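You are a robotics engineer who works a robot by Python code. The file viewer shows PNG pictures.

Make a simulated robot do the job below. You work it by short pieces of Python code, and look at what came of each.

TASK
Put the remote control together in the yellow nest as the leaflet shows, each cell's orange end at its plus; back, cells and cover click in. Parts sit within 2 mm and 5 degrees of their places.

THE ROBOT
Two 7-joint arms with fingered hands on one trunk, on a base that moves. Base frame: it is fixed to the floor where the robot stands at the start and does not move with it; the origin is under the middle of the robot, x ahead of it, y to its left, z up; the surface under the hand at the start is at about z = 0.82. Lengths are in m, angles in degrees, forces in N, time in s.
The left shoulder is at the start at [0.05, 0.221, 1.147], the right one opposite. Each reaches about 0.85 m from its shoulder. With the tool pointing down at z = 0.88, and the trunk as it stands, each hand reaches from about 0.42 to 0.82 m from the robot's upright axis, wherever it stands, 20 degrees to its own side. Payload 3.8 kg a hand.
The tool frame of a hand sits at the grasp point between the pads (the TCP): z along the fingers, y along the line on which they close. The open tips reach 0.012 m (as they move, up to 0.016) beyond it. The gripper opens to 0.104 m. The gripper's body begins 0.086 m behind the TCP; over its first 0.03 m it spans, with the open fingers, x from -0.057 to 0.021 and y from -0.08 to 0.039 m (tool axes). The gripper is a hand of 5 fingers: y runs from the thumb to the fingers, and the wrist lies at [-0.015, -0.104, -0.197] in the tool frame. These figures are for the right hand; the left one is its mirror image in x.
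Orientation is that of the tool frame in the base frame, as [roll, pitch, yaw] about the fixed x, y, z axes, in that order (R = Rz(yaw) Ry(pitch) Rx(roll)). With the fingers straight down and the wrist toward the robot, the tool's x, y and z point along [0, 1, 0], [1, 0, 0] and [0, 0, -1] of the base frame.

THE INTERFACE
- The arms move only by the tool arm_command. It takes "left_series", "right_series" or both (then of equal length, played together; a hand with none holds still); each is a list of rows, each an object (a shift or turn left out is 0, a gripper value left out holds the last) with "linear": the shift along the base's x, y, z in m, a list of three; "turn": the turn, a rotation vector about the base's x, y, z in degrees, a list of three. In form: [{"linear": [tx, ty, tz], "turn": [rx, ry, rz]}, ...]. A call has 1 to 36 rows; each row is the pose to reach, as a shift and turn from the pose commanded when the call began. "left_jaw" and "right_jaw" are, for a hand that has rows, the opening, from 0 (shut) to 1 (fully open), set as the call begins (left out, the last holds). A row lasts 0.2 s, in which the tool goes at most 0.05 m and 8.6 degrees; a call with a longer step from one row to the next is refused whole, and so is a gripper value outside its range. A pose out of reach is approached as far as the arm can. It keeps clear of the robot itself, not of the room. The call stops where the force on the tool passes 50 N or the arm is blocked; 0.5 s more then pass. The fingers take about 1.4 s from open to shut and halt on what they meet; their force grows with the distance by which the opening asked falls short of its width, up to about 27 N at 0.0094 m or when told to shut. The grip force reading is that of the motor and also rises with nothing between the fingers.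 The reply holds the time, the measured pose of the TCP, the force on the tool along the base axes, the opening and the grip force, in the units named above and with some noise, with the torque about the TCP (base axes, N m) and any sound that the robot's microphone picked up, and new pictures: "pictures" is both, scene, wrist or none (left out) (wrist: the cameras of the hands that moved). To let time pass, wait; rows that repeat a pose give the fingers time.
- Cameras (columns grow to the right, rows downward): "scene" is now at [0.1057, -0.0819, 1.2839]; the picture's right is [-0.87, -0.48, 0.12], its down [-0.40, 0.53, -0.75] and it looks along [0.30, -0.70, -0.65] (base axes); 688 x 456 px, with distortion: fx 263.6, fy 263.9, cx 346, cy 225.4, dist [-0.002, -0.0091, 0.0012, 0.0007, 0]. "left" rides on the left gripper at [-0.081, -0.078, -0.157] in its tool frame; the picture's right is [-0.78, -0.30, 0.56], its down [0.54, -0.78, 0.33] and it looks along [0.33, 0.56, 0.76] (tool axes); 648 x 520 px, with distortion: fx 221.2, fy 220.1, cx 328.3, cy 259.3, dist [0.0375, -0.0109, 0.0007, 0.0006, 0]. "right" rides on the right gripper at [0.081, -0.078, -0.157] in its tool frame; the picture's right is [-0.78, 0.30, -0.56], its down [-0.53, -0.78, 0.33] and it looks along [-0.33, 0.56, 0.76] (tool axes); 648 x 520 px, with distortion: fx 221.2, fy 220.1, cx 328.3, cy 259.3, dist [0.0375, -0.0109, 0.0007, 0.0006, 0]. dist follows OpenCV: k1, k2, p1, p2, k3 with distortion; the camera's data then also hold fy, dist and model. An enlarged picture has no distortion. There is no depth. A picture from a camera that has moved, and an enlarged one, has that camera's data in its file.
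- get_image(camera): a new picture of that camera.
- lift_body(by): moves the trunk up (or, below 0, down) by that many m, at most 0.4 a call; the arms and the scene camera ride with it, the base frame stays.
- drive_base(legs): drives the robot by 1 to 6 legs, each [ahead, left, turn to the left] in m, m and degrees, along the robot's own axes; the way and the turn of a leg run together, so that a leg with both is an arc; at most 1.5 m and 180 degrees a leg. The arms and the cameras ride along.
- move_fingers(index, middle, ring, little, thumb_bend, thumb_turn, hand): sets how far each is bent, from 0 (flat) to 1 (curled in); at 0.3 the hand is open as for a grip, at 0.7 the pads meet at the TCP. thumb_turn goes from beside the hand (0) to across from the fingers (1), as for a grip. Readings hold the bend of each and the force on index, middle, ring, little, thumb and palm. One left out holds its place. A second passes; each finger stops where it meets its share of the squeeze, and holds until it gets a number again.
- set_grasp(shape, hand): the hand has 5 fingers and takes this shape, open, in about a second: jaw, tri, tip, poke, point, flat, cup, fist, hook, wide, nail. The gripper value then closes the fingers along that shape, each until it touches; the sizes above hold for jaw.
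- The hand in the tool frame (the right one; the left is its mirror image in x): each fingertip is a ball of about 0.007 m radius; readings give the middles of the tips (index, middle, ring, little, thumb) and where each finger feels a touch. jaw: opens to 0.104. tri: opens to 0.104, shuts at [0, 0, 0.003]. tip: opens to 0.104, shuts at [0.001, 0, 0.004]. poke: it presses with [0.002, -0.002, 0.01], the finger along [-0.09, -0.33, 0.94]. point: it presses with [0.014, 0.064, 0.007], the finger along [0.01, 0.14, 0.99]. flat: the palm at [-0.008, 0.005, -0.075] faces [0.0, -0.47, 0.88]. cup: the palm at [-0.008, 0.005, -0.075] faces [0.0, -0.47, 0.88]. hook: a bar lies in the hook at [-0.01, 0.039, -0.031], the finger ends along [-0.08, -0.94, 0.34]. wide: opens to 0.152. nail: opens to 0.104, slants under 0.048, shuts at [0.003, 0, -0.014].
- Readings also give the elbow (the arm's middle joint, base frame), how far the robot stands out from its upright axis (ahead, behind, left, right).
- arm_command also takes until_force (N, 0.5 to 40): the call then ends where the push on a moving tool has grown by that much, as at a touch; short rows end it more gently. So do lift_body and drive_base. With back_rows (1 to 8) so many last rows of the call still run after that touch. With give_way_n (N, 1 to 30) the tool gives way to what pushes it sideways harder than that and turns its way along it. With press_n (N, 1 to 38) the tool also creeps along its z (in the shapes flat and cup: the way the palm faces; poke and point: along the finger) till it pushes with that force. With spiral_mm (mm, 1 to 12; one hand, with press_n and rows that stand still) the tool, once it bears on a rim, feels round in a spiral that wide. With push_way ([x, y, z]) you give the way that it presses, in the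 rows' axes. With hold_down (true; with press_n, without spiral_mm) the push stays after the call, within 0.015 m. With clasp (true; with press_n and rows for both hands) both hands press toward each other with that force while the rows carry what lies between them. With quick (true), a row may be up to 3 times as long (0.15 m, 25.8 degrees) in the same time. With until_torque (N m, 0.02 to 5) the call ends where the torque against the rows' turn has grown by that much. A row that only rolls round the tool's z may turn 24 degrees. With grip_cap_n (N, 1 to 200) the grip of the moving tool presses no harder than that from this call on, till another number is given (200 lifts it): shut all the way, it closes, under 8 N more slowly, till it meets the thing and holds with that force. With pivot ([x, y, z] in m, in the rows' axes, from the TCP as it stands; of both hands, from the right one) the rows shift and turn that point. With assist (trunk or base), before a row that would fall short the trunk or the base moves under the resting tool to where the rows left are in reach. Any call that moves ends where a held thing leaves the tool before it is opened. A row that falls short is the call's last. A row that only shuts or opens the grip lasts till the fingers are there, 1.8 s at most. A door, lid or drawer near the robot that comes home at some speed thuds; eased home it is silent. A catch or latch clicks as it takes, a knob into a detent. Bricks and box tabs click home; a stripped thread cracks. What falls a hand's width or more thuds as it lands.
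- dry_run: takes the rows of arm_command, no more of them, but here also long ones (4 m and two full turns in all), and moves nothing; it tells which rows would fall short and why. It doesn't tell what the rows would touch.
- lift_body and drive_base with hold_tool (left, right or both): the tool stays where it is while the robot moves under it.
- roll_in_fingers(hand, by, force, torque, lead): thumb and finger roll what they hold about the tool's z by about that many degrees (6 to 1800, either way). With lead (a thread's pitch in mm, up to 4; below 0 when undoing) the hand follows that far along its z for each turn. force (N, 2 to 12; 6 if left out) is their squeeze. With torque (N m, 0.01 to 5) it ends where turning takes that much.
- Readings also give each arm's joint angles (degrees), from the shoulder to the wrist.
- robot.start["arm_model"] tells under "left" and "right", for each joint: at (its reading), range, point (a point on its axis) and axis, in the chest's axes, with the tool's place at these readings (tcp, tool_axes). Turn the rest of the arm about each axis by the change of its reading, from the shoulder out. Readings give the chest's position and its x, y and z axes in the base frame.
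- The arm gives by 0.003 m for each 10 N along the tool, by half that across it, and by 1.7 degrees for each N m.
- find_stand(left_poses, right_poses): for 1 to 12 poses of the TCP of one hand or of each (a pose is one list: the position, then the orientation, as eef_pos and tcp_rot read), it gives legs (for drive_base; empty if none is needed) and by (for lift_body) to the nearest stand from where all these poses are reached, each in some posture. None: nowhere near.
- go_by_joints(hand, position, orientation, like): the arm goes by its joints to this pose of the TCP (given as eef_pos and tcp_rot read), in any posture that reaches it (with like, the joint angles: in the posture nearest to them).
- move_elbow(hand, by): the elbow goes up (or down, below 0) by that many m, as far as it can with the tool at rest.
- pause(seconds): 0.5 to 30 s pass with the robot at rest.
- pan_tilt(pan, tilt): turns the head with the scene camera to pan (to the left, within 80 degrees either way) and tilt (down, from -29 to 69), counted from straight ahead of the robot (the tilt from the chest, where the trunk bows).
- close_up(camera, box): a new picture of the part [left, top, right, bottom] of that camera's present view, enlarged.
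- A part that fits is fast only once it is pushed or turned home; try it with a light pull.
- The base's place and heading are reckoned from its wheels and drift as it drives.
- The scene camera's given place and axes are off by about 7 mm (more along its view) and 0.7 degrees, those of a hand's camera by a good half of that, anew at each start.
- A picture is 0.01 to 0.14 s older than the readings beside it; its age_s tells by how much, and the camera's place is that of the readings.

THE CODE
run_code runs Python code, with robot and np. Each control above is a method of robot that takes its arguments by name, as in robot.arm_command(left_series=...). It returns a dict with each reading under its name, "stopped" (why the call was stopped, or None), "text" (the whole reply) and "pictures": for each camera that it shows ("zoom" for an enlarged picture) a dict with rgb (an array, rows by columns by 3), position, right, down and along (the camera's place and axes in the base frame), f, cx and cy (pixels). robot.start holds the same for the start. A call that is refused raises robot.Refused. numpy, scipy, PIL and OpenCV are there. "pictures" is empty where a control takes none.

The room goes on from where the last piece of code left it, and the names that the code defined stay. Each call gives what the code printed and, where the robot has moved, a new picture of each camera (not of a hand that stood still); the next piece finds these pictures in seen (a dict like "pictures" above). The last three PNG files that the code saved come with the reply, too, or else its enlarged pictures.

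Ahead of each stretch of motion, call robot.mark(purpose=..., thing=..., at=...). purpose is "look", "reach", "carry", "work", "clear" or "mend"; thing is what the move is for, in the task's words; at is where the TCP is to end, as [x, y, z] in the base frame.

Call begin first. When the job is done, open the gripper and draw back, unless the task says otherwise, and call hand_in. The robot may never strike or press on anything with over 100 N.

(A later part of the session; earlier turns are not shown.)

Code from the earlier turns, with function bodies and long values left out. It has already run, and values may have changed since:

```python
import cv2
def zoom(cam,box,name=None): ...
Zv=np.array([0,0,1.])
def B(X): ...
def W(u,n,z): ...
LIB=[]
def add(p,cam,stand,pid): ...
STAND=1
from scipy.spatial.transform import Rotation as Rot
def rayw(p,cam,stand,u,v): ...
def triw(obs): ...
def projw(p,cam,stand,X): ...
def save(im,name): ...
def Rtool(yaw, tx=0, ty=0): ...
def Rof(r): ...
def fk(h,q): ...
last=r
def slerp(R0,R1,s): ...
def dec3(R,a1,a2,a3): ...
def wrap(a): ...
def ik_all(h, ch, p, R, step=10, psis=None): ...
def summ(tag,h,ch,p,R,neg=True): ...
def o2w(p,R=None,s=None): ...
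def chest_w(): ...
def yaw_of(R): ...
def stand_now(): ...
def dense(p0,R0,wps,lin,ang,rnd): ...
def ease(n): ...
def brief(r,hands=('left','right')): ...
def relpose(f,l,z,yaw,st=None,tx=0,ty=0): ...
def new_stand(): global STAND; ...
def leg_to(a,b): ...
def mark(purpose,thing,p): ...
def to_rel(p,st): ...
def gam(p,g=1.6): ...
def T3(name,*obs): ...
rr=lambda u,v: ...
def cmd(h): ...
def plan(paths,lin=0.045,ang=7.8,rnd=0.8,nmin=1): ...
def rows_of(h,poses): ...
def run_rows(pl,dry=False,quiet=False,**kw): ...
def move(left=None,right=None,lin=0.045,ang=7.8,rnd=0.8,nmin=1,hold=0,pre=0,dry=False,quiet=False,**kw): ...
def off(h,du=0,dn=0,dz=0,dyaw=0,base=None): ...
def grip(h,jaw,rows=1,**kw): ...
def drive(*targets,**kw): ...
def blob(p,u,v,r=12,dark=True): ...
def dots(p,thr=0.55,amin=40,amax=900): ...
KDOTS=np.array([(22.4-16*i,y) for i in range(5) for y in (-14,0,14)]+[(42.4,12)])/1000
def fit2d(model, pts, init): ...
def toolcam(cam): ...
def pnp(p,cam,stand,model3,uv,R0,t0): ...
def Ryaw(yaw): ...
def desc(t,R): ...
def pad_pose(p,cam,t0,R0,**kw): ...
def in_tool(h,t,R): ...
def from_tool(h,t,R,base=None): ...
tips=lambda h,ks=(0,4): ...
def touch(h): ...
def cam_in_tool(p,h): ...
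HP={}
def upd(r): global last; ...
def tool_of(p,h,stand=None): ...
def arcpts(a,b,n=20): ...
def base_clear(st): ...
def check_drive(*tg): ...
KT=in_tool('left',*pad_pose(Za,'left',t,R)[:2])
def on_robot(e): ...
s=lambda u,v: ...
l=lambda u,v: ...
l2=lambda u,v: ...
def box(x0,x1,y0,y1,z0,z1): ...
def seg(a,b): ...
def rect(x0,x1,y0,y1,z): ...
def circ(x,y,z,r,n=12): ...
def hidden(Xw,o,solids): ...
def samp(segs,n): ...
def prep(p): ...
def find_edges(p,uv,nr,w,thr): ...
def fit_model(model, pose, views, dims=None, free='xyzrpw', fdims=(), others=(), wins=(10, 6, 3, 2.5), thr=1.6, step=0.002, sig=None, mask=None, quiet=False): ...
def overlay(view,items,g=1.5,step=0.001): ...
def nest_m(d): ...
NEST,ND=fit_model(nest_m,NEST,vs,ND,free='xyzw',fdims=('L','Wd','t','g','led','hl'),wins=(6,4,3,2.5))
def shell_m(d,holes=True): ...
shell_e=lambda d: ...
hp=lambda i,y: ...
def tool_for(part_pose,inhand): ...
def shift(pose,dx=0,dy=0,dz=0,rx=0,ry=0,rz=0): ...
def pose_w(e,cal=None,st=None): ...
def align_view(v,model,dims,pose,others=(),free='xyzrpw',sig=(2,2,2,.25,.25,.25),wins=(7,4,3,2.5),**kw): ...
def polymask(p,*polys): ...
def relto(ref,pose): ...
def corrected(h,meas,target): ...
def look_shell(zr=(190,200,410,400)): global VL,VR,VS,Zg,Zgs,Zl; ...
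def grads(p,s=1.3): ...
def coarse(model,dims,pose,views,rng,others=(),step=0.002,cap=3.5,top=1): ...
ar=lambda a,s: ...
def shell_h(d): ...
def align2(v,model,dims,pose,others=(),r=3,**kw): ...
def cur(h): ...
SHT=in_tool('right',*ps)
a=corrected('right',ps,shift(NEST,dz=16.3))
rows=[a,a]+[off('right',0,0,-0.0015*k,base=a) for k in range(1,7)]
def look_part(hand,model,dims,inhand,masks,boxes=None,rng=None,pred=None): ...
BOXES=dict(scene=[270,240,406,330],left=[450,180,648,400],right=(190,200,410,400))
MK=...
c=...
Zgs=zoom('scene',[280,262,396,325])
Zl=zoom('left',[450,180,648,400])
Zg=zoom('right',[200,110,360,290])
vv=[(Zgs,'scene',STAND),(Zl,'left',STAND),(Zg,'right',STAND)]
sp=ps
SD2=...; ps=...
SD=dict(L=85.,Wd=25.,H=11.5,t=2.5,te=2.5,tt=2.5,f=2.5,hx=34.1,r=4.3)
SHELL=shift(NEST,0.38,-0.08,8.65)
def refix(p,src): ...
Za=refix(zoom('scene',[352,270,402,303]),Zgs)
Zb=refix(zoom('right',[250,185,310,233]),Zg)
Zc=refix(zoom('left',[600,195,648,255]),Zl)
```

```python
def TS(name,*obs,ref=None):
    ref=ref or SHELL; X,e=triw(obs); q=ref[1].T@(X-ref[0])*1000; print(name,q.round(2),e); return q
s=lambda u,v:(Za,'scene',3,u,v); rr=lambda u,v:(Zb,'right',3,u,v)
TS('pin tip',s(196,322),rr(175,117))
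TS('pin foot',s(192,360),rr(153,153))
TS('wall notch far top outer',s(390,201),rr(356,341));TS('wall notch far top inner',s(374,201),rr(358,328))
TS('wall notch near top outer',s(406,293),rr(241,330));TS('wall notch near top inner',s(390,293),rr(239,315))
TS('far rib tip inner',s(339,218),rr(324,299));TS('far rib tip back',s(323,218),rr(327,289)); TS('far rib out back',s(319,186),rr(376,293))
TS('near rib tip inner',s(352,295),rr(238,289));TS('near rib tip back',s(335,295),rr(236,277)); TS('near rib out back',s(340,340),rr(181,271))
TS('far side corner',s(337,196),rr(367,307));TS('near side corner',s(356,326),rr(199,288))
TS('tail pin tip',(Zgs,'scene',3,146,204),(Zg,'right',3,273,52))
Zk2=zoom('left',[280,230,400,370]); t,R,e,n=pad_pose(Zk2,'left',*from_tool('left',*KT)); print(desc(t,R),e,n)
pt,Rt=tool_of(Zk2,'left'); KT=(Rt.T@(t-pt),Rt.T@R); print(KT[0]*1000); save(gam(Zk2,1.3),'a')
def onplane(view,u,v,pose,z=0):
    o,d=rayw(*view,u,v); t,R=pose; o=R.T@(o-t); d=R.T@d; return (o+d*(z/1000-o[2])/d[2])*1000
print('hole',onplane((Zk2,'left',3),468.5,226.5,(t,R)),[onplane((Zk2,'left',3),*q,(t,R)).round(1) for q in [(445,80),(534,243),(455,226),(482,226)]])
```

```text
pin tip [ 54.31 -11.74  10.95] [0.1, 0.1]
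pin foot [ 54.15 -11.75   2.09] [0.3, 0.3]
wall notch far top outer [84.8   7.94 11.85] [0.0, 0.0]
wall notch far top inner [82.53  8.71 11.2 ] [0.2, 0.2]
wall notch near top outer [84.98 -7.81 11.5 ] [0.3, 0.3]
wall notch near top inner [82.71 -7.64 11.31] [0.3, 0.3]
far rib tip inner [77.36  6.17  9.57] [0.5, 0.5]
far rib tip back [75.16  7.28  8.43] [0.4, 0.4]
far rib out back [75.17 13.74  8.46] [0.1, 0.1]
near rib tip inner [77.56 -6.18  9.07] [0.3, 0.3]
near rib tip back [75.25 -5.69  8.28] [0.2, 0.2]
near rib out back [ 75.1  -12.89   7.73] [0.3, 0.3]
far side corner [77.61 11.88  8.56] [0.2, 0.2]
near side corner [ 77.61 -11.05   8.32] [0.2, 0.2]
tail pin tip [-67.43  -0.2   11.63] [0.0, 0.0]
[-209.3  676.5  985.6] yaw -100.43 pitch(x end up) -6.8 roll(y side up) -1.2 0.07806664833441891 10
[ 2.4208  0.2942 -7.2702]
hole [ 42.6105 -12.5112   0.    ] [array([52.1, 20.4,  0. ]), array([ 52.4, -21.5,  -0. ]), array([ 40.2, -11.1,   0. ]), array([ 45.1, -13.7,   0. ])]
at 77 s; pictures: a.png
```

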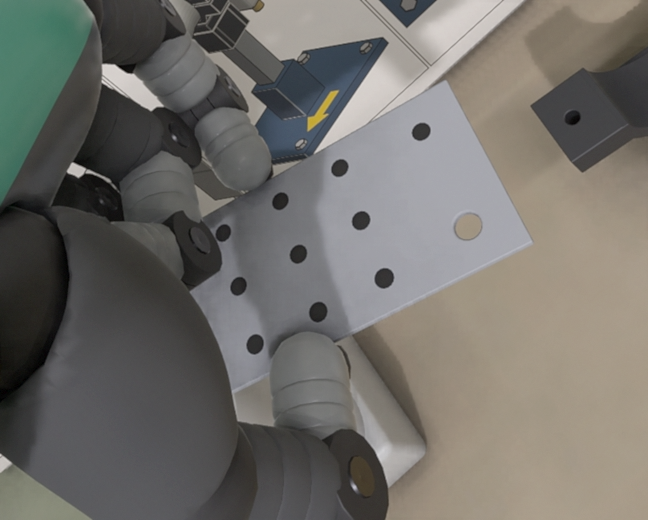

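```python
KHOLE=np.array([0.0425,-0.0122,0])
def pad_target(zc,pitch=8.0,roll=-1.2):
    R=SHELL[1]@Rot.from_euler('YX',[pitch,roll],degrees=True).as_matrix()
    h=R@KHOLE; hs=SHELL[1].T@h
    return SHELL[0]+SHELL[1]@np.array([0.0542-hs[0],-0.0119-hs[1],zc/1000]),R
g1=tool_for(pad_target(26),KT); print(B(g1[0]),relto(SHELL,pad_target(26)))
mark('carry','keypad',tool_for(pad_target(14),KT)[0])
wp=[(W(-0.33,0.615,0.93),Rtool(-3)),(g1[0]+0.02*Zv,g1[1]),g1]
move(left=wp,dry=True)
r=move(left=wp,lin=0.028,hold=1,pictures='both'); touch('left')
Zl=zoom('left',[270,215,450,375]); Zgs=zoom('scene',[280,255,396,325]); Zg=zoom('right',[215,120,345,260])
KD=dict(L=52.2,Wd=21.,th=1.3,r=1.9)
def pad_m(d):
    S=rect(-d['L'],d['L'],-d['Wd'],d['Wd'],0)+circ(42.5,-12.2,0,2.75,8)
    for x,y in KDOTS*1000: S+=circ(x,y,0,d['r'],8)
    return S,[box(-d['L'],d['L'],-d['Wd'],d['Wd'],-d['th'],0)]
kp=from_tool('left',*KT); vv=[(Zl,'left',3),(Zgs,'scene',3),(Zg,'right',3)]
for v,nm in zip(vv,'abc'): save(overlay(v,[(pad_m(KD),kp),(shell_h(SD),SHELL),(nest_m(ND),NEST)]),nm)
```

```text
[-0.3858  0.595   0.8465] [12.08  0.3  26.   -1.2   8.    0.08]
rows 7 every row is in reach
t 79.8 stopped: None
  left [-0.3856  0.5963  0.8472] yaw 0.4 tilt [0.  1.1] F [ 0.8  0.1 -0.5] w 0.0367 g 2.7 ff [2.6, 0.0, 0.0, 0.0, 2.5, 0.0] 
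     q [71.0, 23.5, -80.3, 107.1, 29.4, -88.6, 77.4] elb [-0.059  0.398  1.027]
  > left joints allow a turn about the tool's z of: [220.0, -110.0]
left tips [[-0.0009, 0.0257, -0.0137], [0.0089, -0.0035, -0.0522], [0.0249, -0.0055, -0.0588], [0.036, -0.007, -0.066], [-0.0019, -0.0256, -0.0146]] ['left_touch: [[0.0029, 0.0206, -0.0075], -, -, -, [0.0023, -0.021, -0.0081]]']
at 80 s; pictures: scene, left, a.png, b.png, c.png
```

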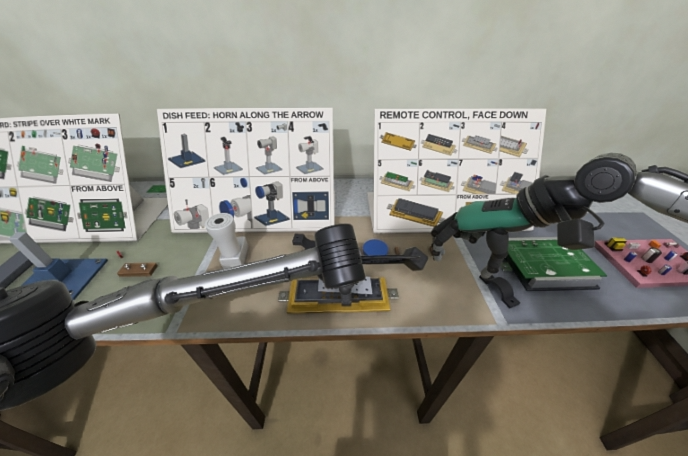

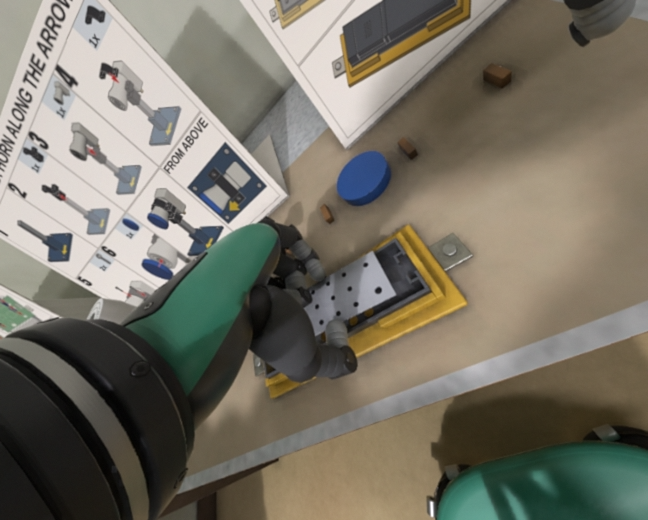

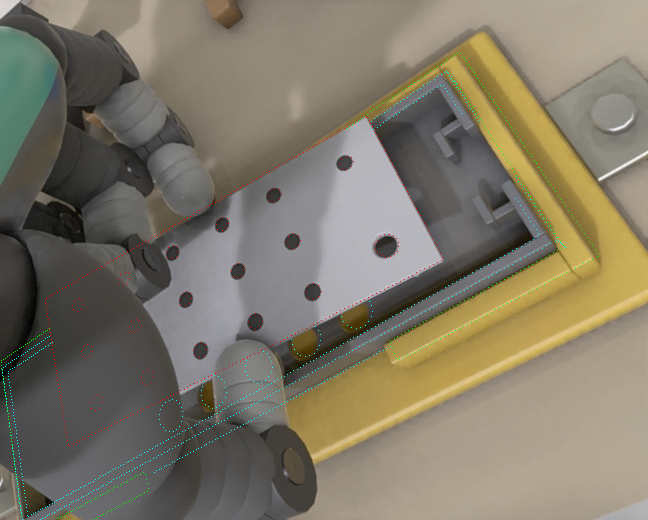

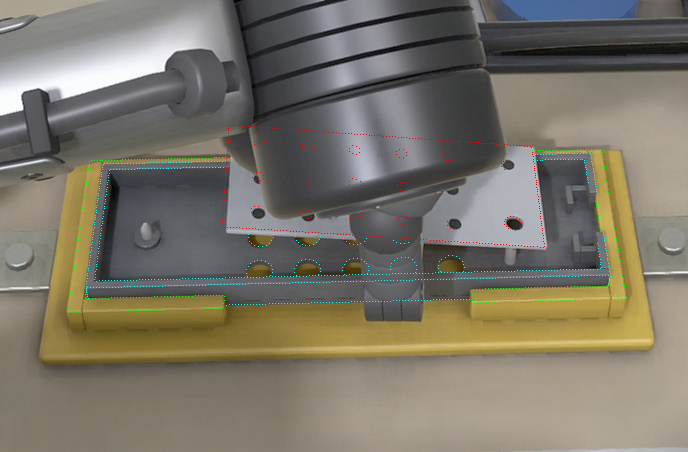

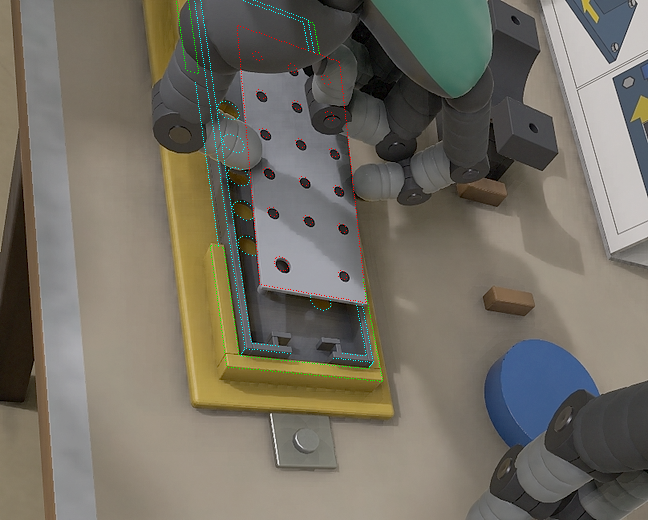

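```python
def xform(m,pose_from,pose_to):
    # express a model given in pose_from in the frame pose_to (boxes: shift only)
    R=pose_to[1].T@pose_from[1]; t=pose_to[1].T@(pose_from[0]-pose_to[0])
    return [s@R.T+t for s in m[0]],[b+t for b in m[1]]
def combo(*parts):
    S=[];Bx=[]
    for m,pose in parts:
        a,b=xform(m,pose,SHELL); S+=a;Bx+=b
    return lambda d:(S,Bx)
base_m=combo((nest_m(ND),NEST),(shell_h(SD),SHELL))
polymask(Zl,[(0,0),(120,20),(220,180),(200,220),(150,240),(185,380),(250,335),(320,450),(320,520),(0,520)])
polymask(Zgs,[(0,0),(688,0),(688,80),(505,80),(510,180),(440,210),(428,330),(360,330),(350,225),(255,225),(235,150),(0,195)])
polymask(Zg,[(180,0),(500,0),(500,190),(350,215),(350,150),(305,125),(305,70),(245,70),(265,175),(150,160)])
def meas(model,dims,pred,vv,base=None,rng=None,out=True,free='xyzrpw',sig=(2,2,2,1.5,1.5,1.5),fdims=(),r=3,wins=(3,2.5),step=0.002):
    base=base or base_m; oth=[(pred,model(dims)[1])]
    for v in vv: align2(v,base,{},SHELL,oth,r=r,quiet=True)
    bo=[(SHELL,base({})[1])]
    c=coarse(model,dims,pred,vv,rng or dict(x=ar(2.5,0.5),y=ar(2.5,0.5),z=ar(2.5,0.5),p=ar(1,1),w=ar(0.6,0.6)),bo,step=step)
    sg=[s for ch,s in zip('xyzrpw',sig) if ch in free]+[0.7]*len(fdims)
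    ps,d=fit_model(model,c,vv,dims,free=free,fdims=fdims,wins=wins,sig=sg,others=bo,step=step); print('pred',relto(SHELL,pred),'\nmeas',relto(SHELL,ps))
    if len(vv)>2:
        for k in range(len(vv)): print('   w/o',vv[k][1],relto(SHELL,fit_model(model,ps,vv[:k]+vv[k+1:],d,free=free,wins=(2.5,),sig=sg[:len(free)],others=bo,quiet=True,step=step)[0]))
    if out:
        for v,nm in zip(vv,'abc'): save(overlay(v,[(model(d),ps),(base({}),SHELL)]),nm)
    return ps
kp=meas(pad_m,KD,kp,vv)
print('hole in shell',SHELL[1].T@(kp[0]+kp[1]@KHOLE-SHELL[0])*1000)
```

```text
fit [-384.4  596.6  853.9] yaw -89.87 pitch(x end up) -7.6 roll(y side up) -0.6 {} n 421 inl 0.76 med 0.47
pred [11.87  1.63 26.64 -1.22  7.84 -0.2 ] 
meas [12.95  1.63 26.1  -0.54  7.63 -0.44]
   w/o left [12.95  1.69 26.09 -0.54  7.64 -0.42]
   w/o scene [12.95  1.62 26.09 -0.51  7.53 -0.46]
   w/o right [12.97  1.52 26.23 -0.43  7.9  -0.34]
hole in shell [ 54.9861 -10.9198  20.5808]
at 80 s; pictures: a.png, b.png, c.png
```

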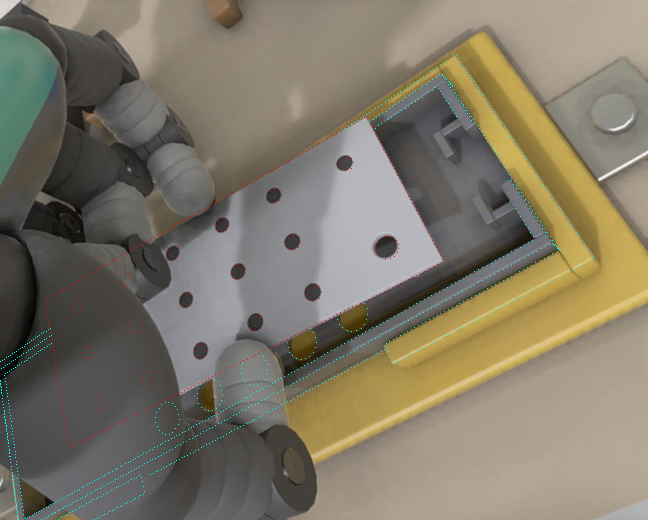

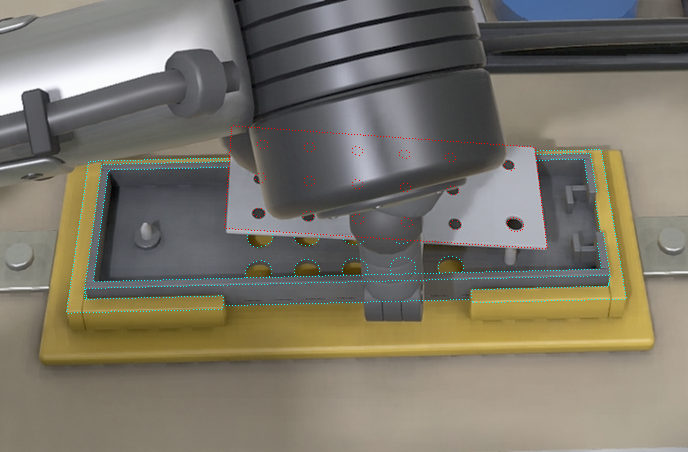

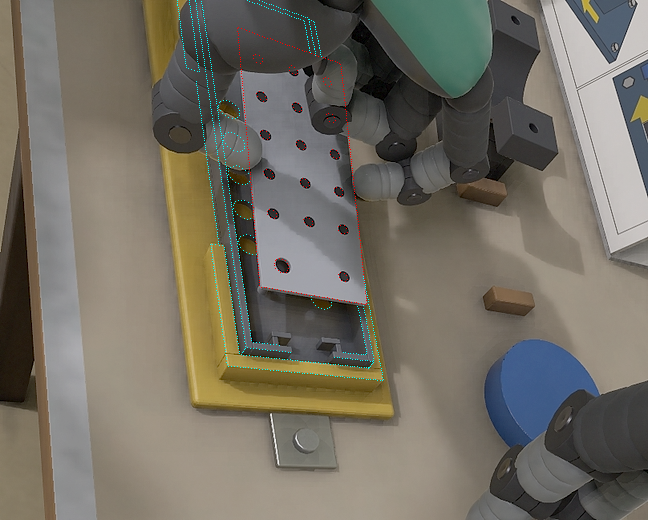

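```python
def inshell(x,y,z,roll=0,pitch=0,yaw=0): return SHELL[0]+SHELL[1]@np.array([x,y,z])/1000,SHELL[1]@Rot.from_euler('ZYX',[yaw,pitch,roll],degrees=True).as_matrix()
KT=in_tool('left',*kp)
a=corrected('left',kp,inshell(12.1,0.2,22,-0.6,8,0))
rows=[a]+[off('left',0,0,-0.0016*k,base=a) for k in range(1,7)]
r=run_rows({'left':rows},until_force=1.5,pictures='both'); touch('left')
Zl=zoom('left',[270,215,450,375]); Zgs=zoom('scene',[280,255,396,325]); Zg=zoom('right',[215,120,345,260])
polymask(Zl,[(0,0),(120,20),(220,180),(200,220),(150,240),(185,380),(250,335),(320,450),(320,520),(0,520)])
polymask(Zgs,[(0,0),(688,0),(688,110),(505,110),(510,215),(440,240),(428,360),(360,360),(350,255),(255,255),(235,180),(0,225)])
polymask(Zg,[(160,0),(500,0),(500,210),(340,235),(340,170),(295,145),(295,90),(235,90),(255,195),(135,180)])
vv=[(Zl,'left',3),(Zgs,'scene',3),(Zg,'right',3)]
kp=meas(pad_m,KD,from_tool('left',*KT),vv,rng=dict(x=ar(2,0.5),y=ar(2,0.5),z=ar(2,0.5),p=ar(3,1),w=ar(0.6,0.6)))
```

```text
t 81.9 stopped: stopped in row 7 (left hand): the force on the tool changed by as much as was asked; the commanded pose now lies on the row's line, as far along as the tool got
  left [-0.3852  0.5938  0.8357] yaw 0.9 tilt [-0.1  1.6] F [0.1 0.1 2.1] w 0.0367 g 2.6 ff [4.5, 0.0, 0.0, 0.0, 3.3, 0.0] 
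     q [69.9, 23.3, -81.2, 106.7, 27.9, -88.5, 78.2] elb [-0.06   0.399  1.019]
  > left joints allow a turn about the tool's z of: [220.0, -110.0]
  > stopped in row 7 (left hand): the force on the tool changed by as much as was asked; the commanded pose now lies on the row's line, as far along as the tool got
left tips [[-0.0021, 0.0255, -0.0139], [0.0089, -0.0035, -0.0522], [0.0249, -0.0055, -0.0588], [0.036, -0.007, -0.066], [-0.0015, -0.0271, -0.0151]] ['left_touch: [[0.0017, 0.0216, -0.0086], -, -, -, [0.0009, -0.0214, -0.0083]]']
fit [-383.4  593.7  842.1] yaw -88.87 pitch(x end up) -7.7 roll(y side up) -1.2 {} n 390 inl 0.82 med 0.42
pred [12.56 -0.86 14.63 -0.49  8.12  0.03] 
meas [11.88 -1.28 14.23 -1.22  7.71  0.61]
   w/o left [12.01 -1.27 14.48 -1.34  8.    0.57]
   w/o scene [11.71 -1.16 13.99 -1.04  7.89  0.68]
   w/o right [11.86 -1.32 14.21 -1.24  7.39  0.51]
at 82 s; pictures: scene, left, a.png, b.png, c.png
```

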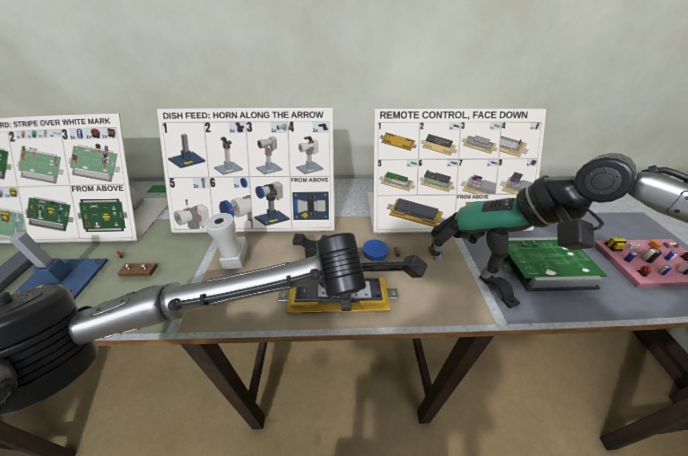

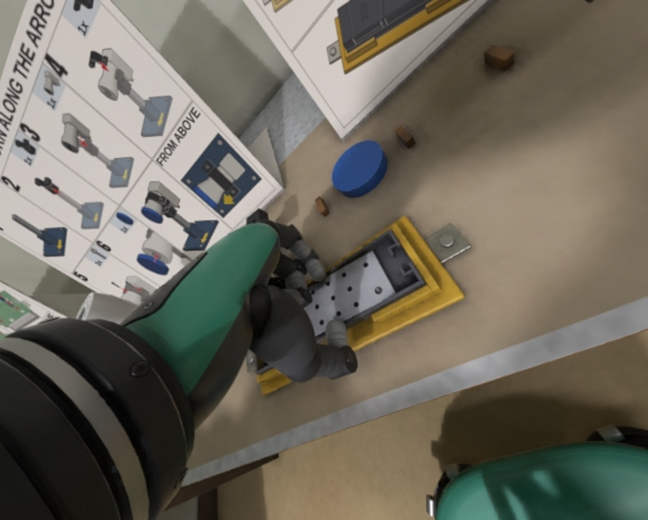

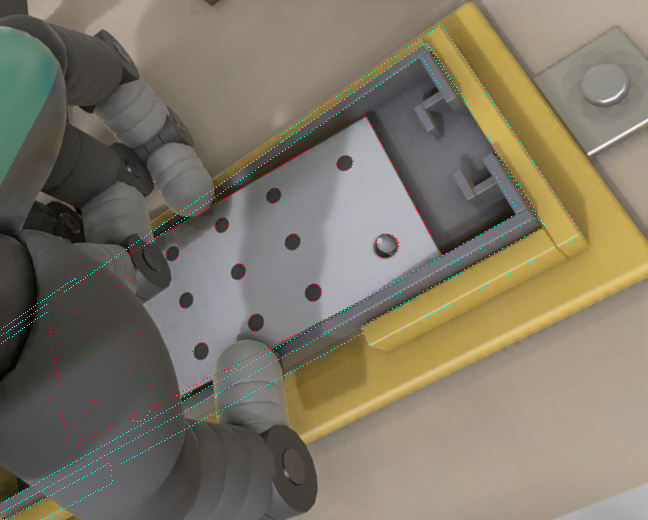

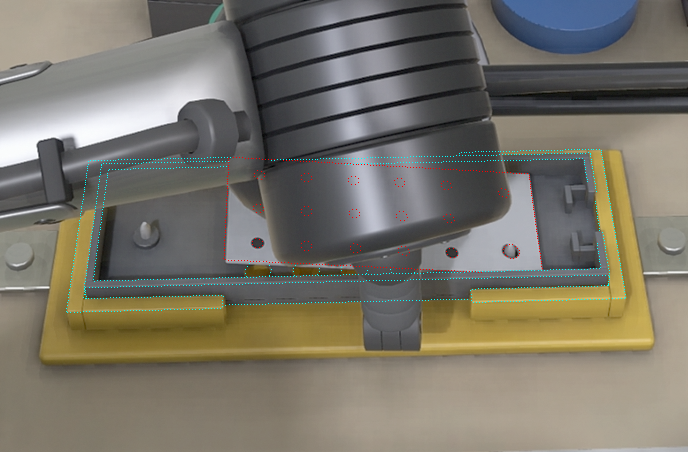

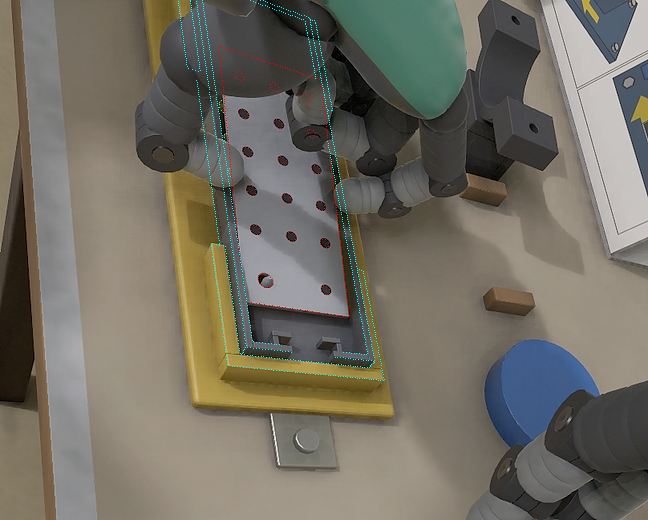

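```python
KT=in_tool('left',*kp)
r=run_rows({'left':[corrected('left',kp,inshell(11.95,-0.3,14.7,-1.2,7.7,0.15))]*2},pictures='both'); touch('left')
def look_pad(pred):
    global vv,Zl,Zgs,Zg
    Zl=zoom('left',[270,215,450,375]); Zgs=zoom('scene',[280,255,396,325]); Zg=zoom('right',[215,120,345,260])
    polymask(Zl,[(0,0),(120,20),(220,180),(200,220),(150,240),(185,380),(250,335),(320,450),(320,520),(0,520)])
    polymask(Zgs,[(0,0),(688,0),(688,110),(505,110),(510,215),(440,240),(428,360),(360,360),(350,255),(255,255),(235,180),(0,225)])
    polymask(Zg,[(160,0),(500,0),(500,210),(340,235),(340,170),(295,145),(295,90),(235,90),(255,195),(135,180)])
    vv=[(Zl,'left',3),(Zgs,'scene',3),(Zg,'right',3)]
    return meas(pad_m,KD,pred,vv,rng=dict(x=ar(2,0.5),y=ar(2,0.5),z=ar(2,0.5),p=ar(3,1),w=ar(0.6,0.6)))
kp=look_pad(from_tool('left',*KT))
```

```text
t 82.4 stopped: None
  left [-0.3854  0.5942  0.8362] yaw 1.0 tilt [-0.   1.6] F [0.2 0.1 1.7] w 0.0367 g 2.5 ff [4.6, 0.0, 0.0, 0.0, 3.6, 0.0] 
     q [69.9, 23.3, -81.2, 106.5, 28.0, -88.4, 78.1] elb [-0.06   0.4    1.021]
  > left joints allow a turn about the tool's z of: [220.0, -110.0]
left tips [[-0.0021, 0.0255, -0.0139], [0.0089, -0.0035, -0.0522], [0.0249, -0.0055, -0.0588], [0.036, -0.007, -0.066], [-0.0015, -0.0271, -0.0151]] ['left_touch: [[0.0018, 0.0229, -0.007], -, -, -, [0.0022, -0.0208, -0.0083]]']
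fit [-383.7  594.   842.8] yaw -88.88 pitch(x end up) -8.3 roll(y side up) -1.2 {} n 405 inl 0.78 med 0.42
pred [12.08 -0.95 14.73 -1.27  7.73  0.69] 
meas [12.17 -0.96 14.95 -1.25  8.27  0.6 ]
   w/o left [12.22 -0.95 14.85 -1.08  8.22  0.64]
   w/o scene [12.1  -0.87 14.94 -1.41  8.52  0.62]
   w/o right [12.16 -1.08 15.16 -1.26  8.15  0.53]
at 82 s; pictures: scene, a.png, b.png, c.png
```

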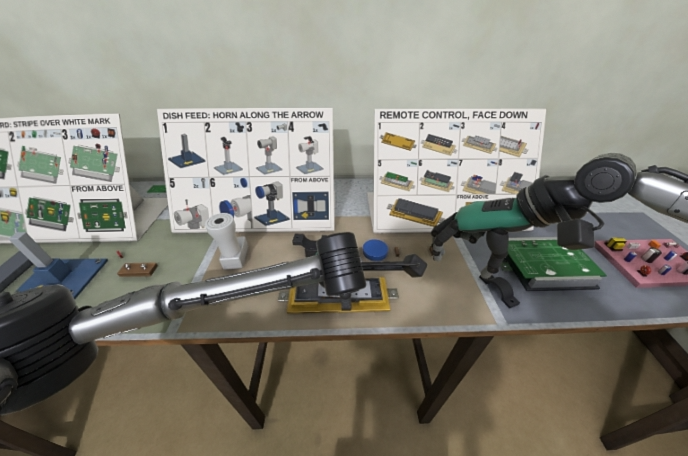

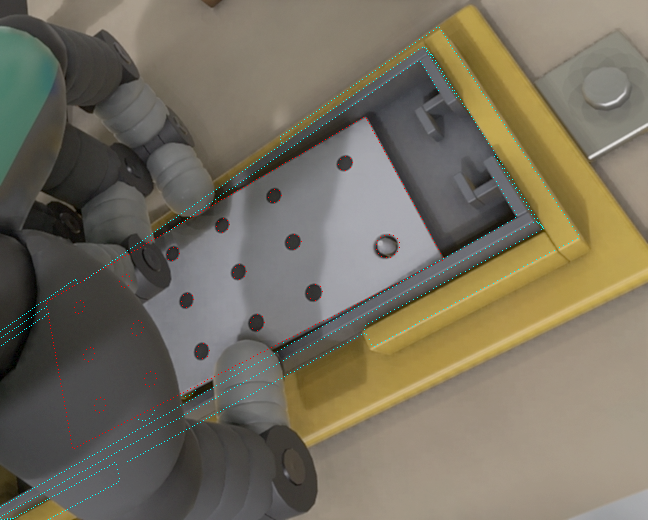

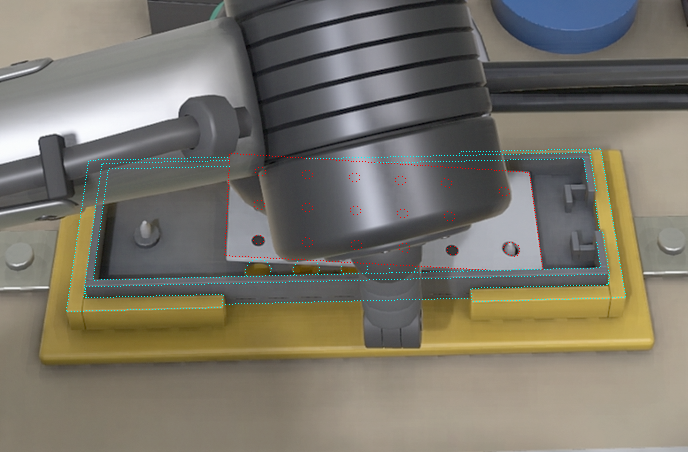

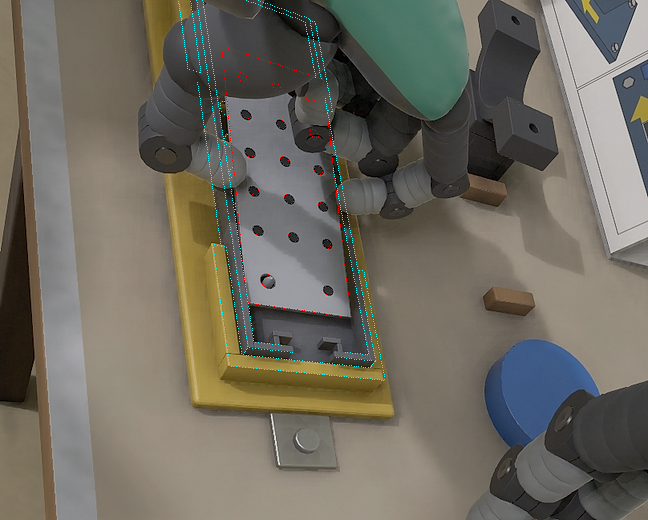

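```python
mark('clear','keypad',W(-0.385,0.594,0.88))
r=run_rows({'left':[off('left',0,0.0004,0.0004)]*3},left_jaw=0.45,pictures='both'); touch('left')
Zl=zoom('left',[270,215,450,375]); Zgs=zoom('scene',[280,255,396,325]); Zg=zoom('right',[215,120,345,260])
save(gam(Zl),'a');save(gam(Zgs),'b');save(gam(Zg),'c')
```

```text
t 83.8 stopped: None
  left [-0.3853  0.5946  0.8362] yaw 0.9 tilt [0.1 1.6] F [ 0.1 -1.3  0.2] w 0.0463 g 0.1 ff [0.0, 0.0, 0.0, 0.0, 0.0, 0.0] 
     q [70.0, 23.2, -81.1, 106.5, 28.1, -88.5, 78.0] elb [-0.06   0.4    1.021]
  > left joints allow a turn about the tool's z of: [220.0, -110.0]
left tips [[-0.0012, 0.03, -0.0141], [0.0095, -0.0025, -0.0476], [0.0243, -0.0058, -0.0561], [0.0366, -0.0075, -0.0621], [-0.0014, -0.0316, -0.015]] []
at 84 s; pictures: scene, left, a.png, b.png, c.png
```

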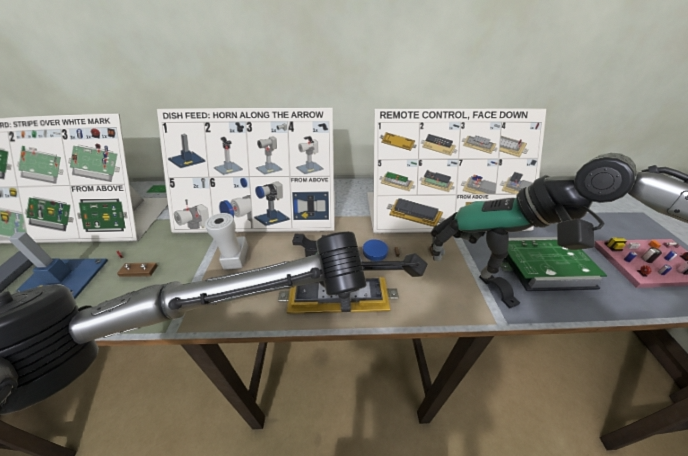

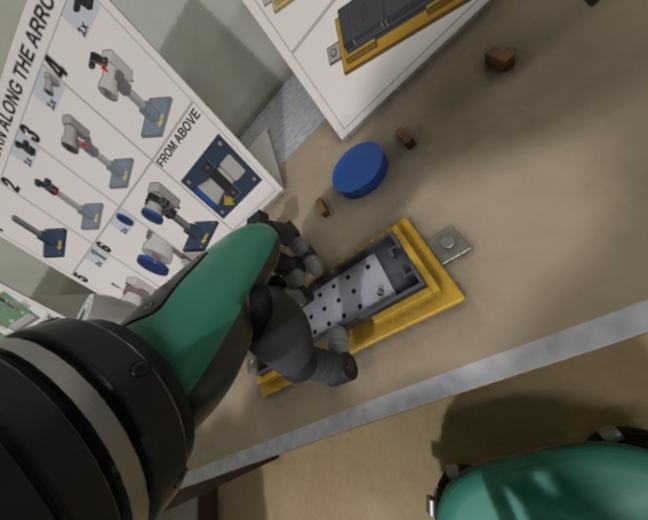

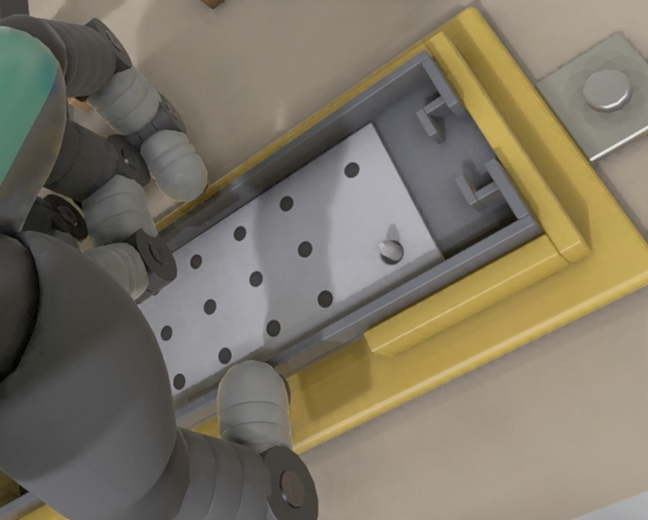

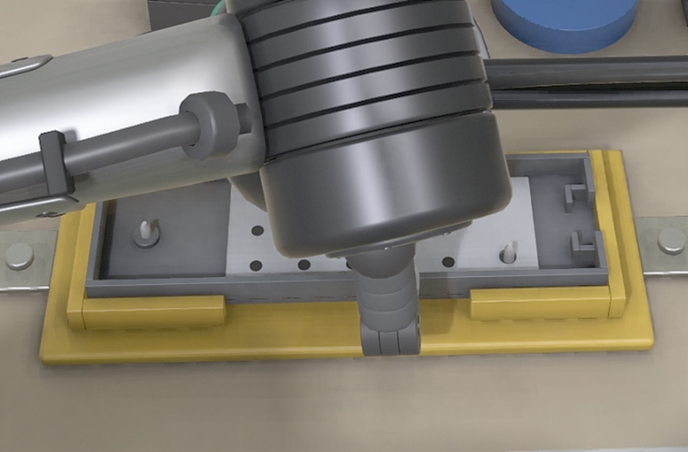

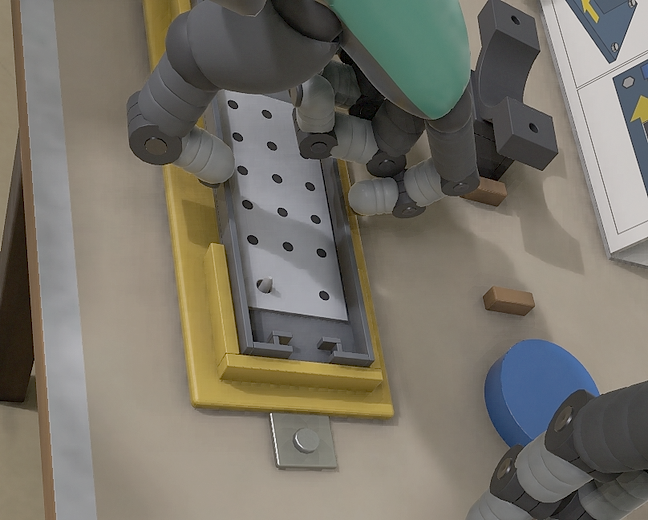

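```python
kp=look_pad(inshell(11.8,-0.3,4.5))
Zw=zoom('scene',[100,238,140,268]); save(gam(Zw,1.3),'a')
print(projw(HP['right'],'right',3,W(0.143,0.715,0.824)),projw(HP['left'],'left',3,W(0.143,0.715,0.824)))
```

```text
fit [-382.5  595.   832.1] yaw -89.76 pitch(x end up) 0.1 roll(y side up) -1.4 {} n 385 inl 0.72 med 0.42
pred [11.8 -0.3  4.5  0.   0.   0. ] 
meas [11.03  0.08  4.28 -1.41 -0.14 -0.36]
   w/o left [11.12  0.16  4.15 -1.13 -0.05 -0.24]
   w/o scene [10.77  0.26  3.91 -1.3   0.34 -0.07]
   w/o right [11.06 -0.34  5.23 -1.81  0.38 -0.19]
[[285.4673   5.0779]] [[116.7857 372.5339]]
at 84 s; pictures: b.png, c.png, a.png
```

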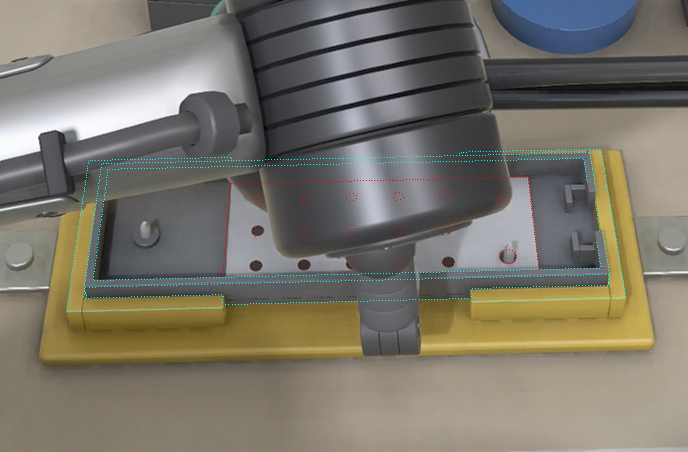

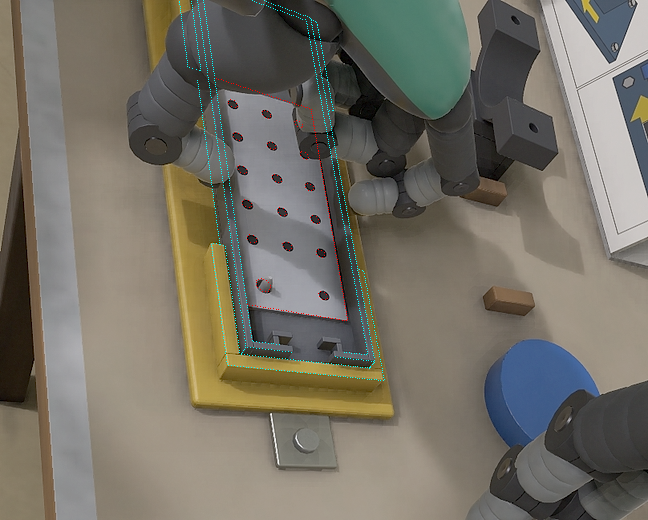

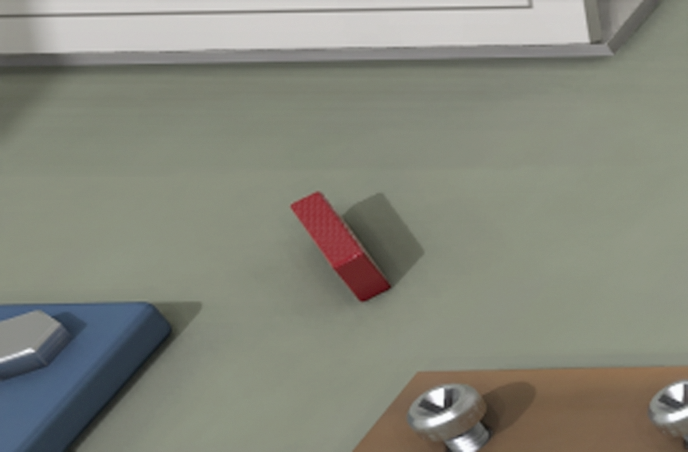

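```python
KEY=kp
def chain(a,b,r0,r1,n=None):
    a=np.array(a,float);b=np.array(b,float); n=n or max(2,int(np.linalg.norm(b-a)/(0.5*min(r0,r1)))+1); s=np.linspace(0,1,n)
    return np.c_[a+s[:,None]*(b-a),r0+s*(r1-r0)]
def hand_sph(h,half=0.015):
    S=[]
    # palm
    for x in (0.003,-0.018,-0.039): S.append(chain((x,0.017,-0.088),(x*0.8-0.003,-0.035,-0.128),0.019,0.021))
    S.append(chain((-0.015,-0.05,-0.143),(-0.015,-0.075,-0.168),0.036,0.036,3))
    S.append(chain((-0.015,-0.085,-0.178),(-0.015,-0.104,-0.197),0.033,0.034,2))
    # index, thumb, curled fingers
    S+=[chain((0.008,0.028,-0.075),(0.005,0.03+half*0.5,-0.036),0.011,0.011),chain((0.005,0.03+half*0.5,-0.036),(0,half+0.007,0.003),0.010,0.008)]
    S+=[chain((-0.003,-0.035,-0.1),(0,-0.025-half*0.6,-0.06),0.02,0.016),chain((0,-0.025-half*0.6,-0.06),(0,-half-0.008,0.002),0.012,0.009)]
    for x in (-0.012,-0.03,-0.046): S+=[chain((x,0.026,-0.075),(x,0.018,-0.036),0.011,0.011),chain((x,0.018,-0.036),(x,-0.008,-0.04),0.01,0.01)]
    S+=[np.array([[0.085,-0.085,-0.167,0.024]]),chain((0.08,-0.085,-0.17),(0.01,-0.085,-0.178),0.012,0.012)]
    S=np.vstack(S)
    if h=='left': S[:,0]*=-1
    return S
HS={h:hand_sph(h) for h in ('left','right')}
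def arm_sph(h,ch,q,tool=None,hs=None):
    x,Rx,P,Ax=fk(h,q); P=P@ch[1].T+ch[0]; Ax=Ax@ch[1].T; p,R=tool or (ch[0]+ch[1]@x,ch[1]@Rx)
    hs=HS[h] if hs is None else hs; Hn=np.c_[hs[:,:3]@R.T+p,hs[:,3]]
    wr=P[5]; f=(P[4]-wr)/np.linalg.norm(P[4]-wr)
    return dict(hand=Hn,wrist=chain(wr-0.018*Ax[5],wr+0.018*Ax[5],0.036,0.036,3),fore=np.vstack([chain(wr+0.03*f,wr+0.19*f,0.028,0.03),chain(wr+0.19*f,wr+0.27*f,0.036,0.04)]),elbow=np.array([[*P[3],0.085]]),upper=chain(P[3],P[1],0.05,0.07))
def draw_sph(view,S,im=None,col=(255,0,0)):
    p,cam,st=view; im=np.ascontiguousarray(p['rgb'].copy()) if im is None else im; R,t=pose_w(dict(p=p,cam=cam,stand=st)); m=np.zeros(im.shape[:2],np.uint8)
    for s in S:
        d=s[:3]-t; L=np.linalg.norm(d); d/=L
        if d@R[:,2]<0.35 or L<s[3]*1.2: continue
        a=np.cross(d,[0.3,0.2,1]);a/=np.linalg.norm(a);b=np.cross(d,a); an=np.linspace(0,6.283,20)[:,None]; rr_=s[3]/np.sqrt(1-(s[3]/L)**2)
        cv2.fillPoly(m,[np.rint(projw(p,cam,st,s[:3]+rr_*(np.cos(an)*a+np.sin(an)*b))).astype(np.int32)],1)
    cs,_=cv2.findContours(m,cv2.RETR_LIST,cv2.CHAIN_APPROX_NONE); cv2.drawContours(im,cs,-1,col,1); return im
ch=chest_w()
SL=arm_sph('left',ch,last['left_joint angles'],cur('left'),hand_sph('left',0.024)); SR=arm_sph('right',ch,last['right_joint angles'],cur('right'),hand_sph('right',0.033))
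Za=zoom('scene',[60,170,440,380]); Zb=zoom('scene',[410,130,688,315]); Zc=zoom('right',[90,0,400,250])
save(draw_sph((Za,'scene',3),np.vstack(list(SL.values()))),'a');save(draw_sph((Zb,'scene',3),np.vstack(list(SR.values()))),'b');save(draw_sph((Zc,'right',3),np.vstack(list(SL.values()))),'c')
```

```text
at 84 s; pictures: a.png, b.png, c.png
```

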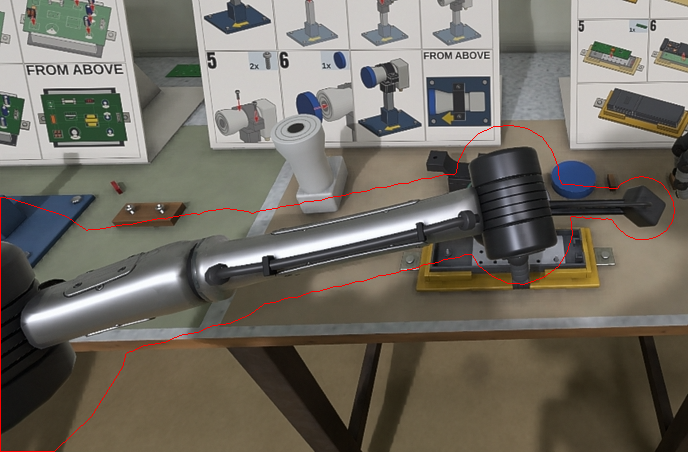

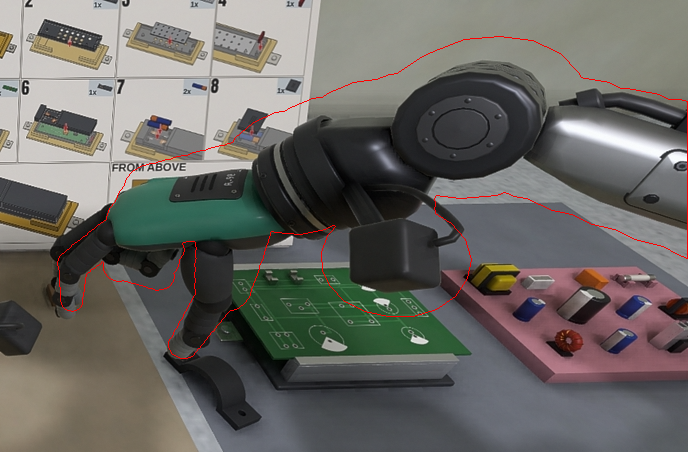

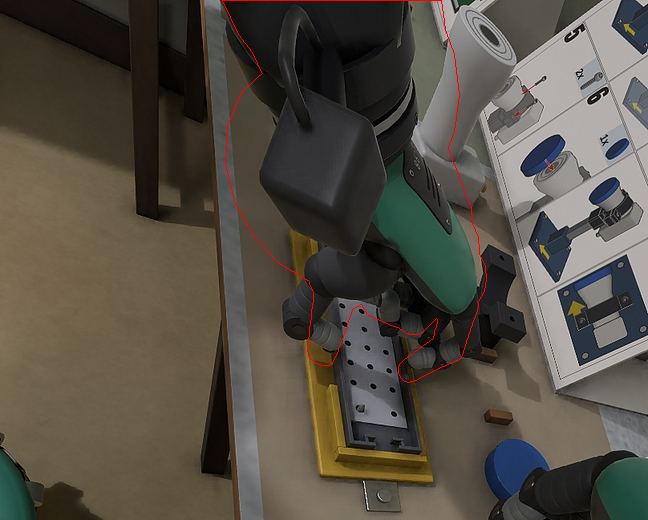

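```python
Za=add(zoom('scene',[70,100,230,250]),'scene',3,'sn2'); save(Za['rgb'],'a')
Zp2=add(zoom('scene',[135,172,185,205]),'scene',3,'sn2'); save(gam(Zp2,1.3),'b')
Zb=[e for e in LIB if e['pid']=='s4'][0]['p']; save(Zb['rgb'],'c')
```

```text
at 84 s; pictures: a.png, b.png, c.png
```

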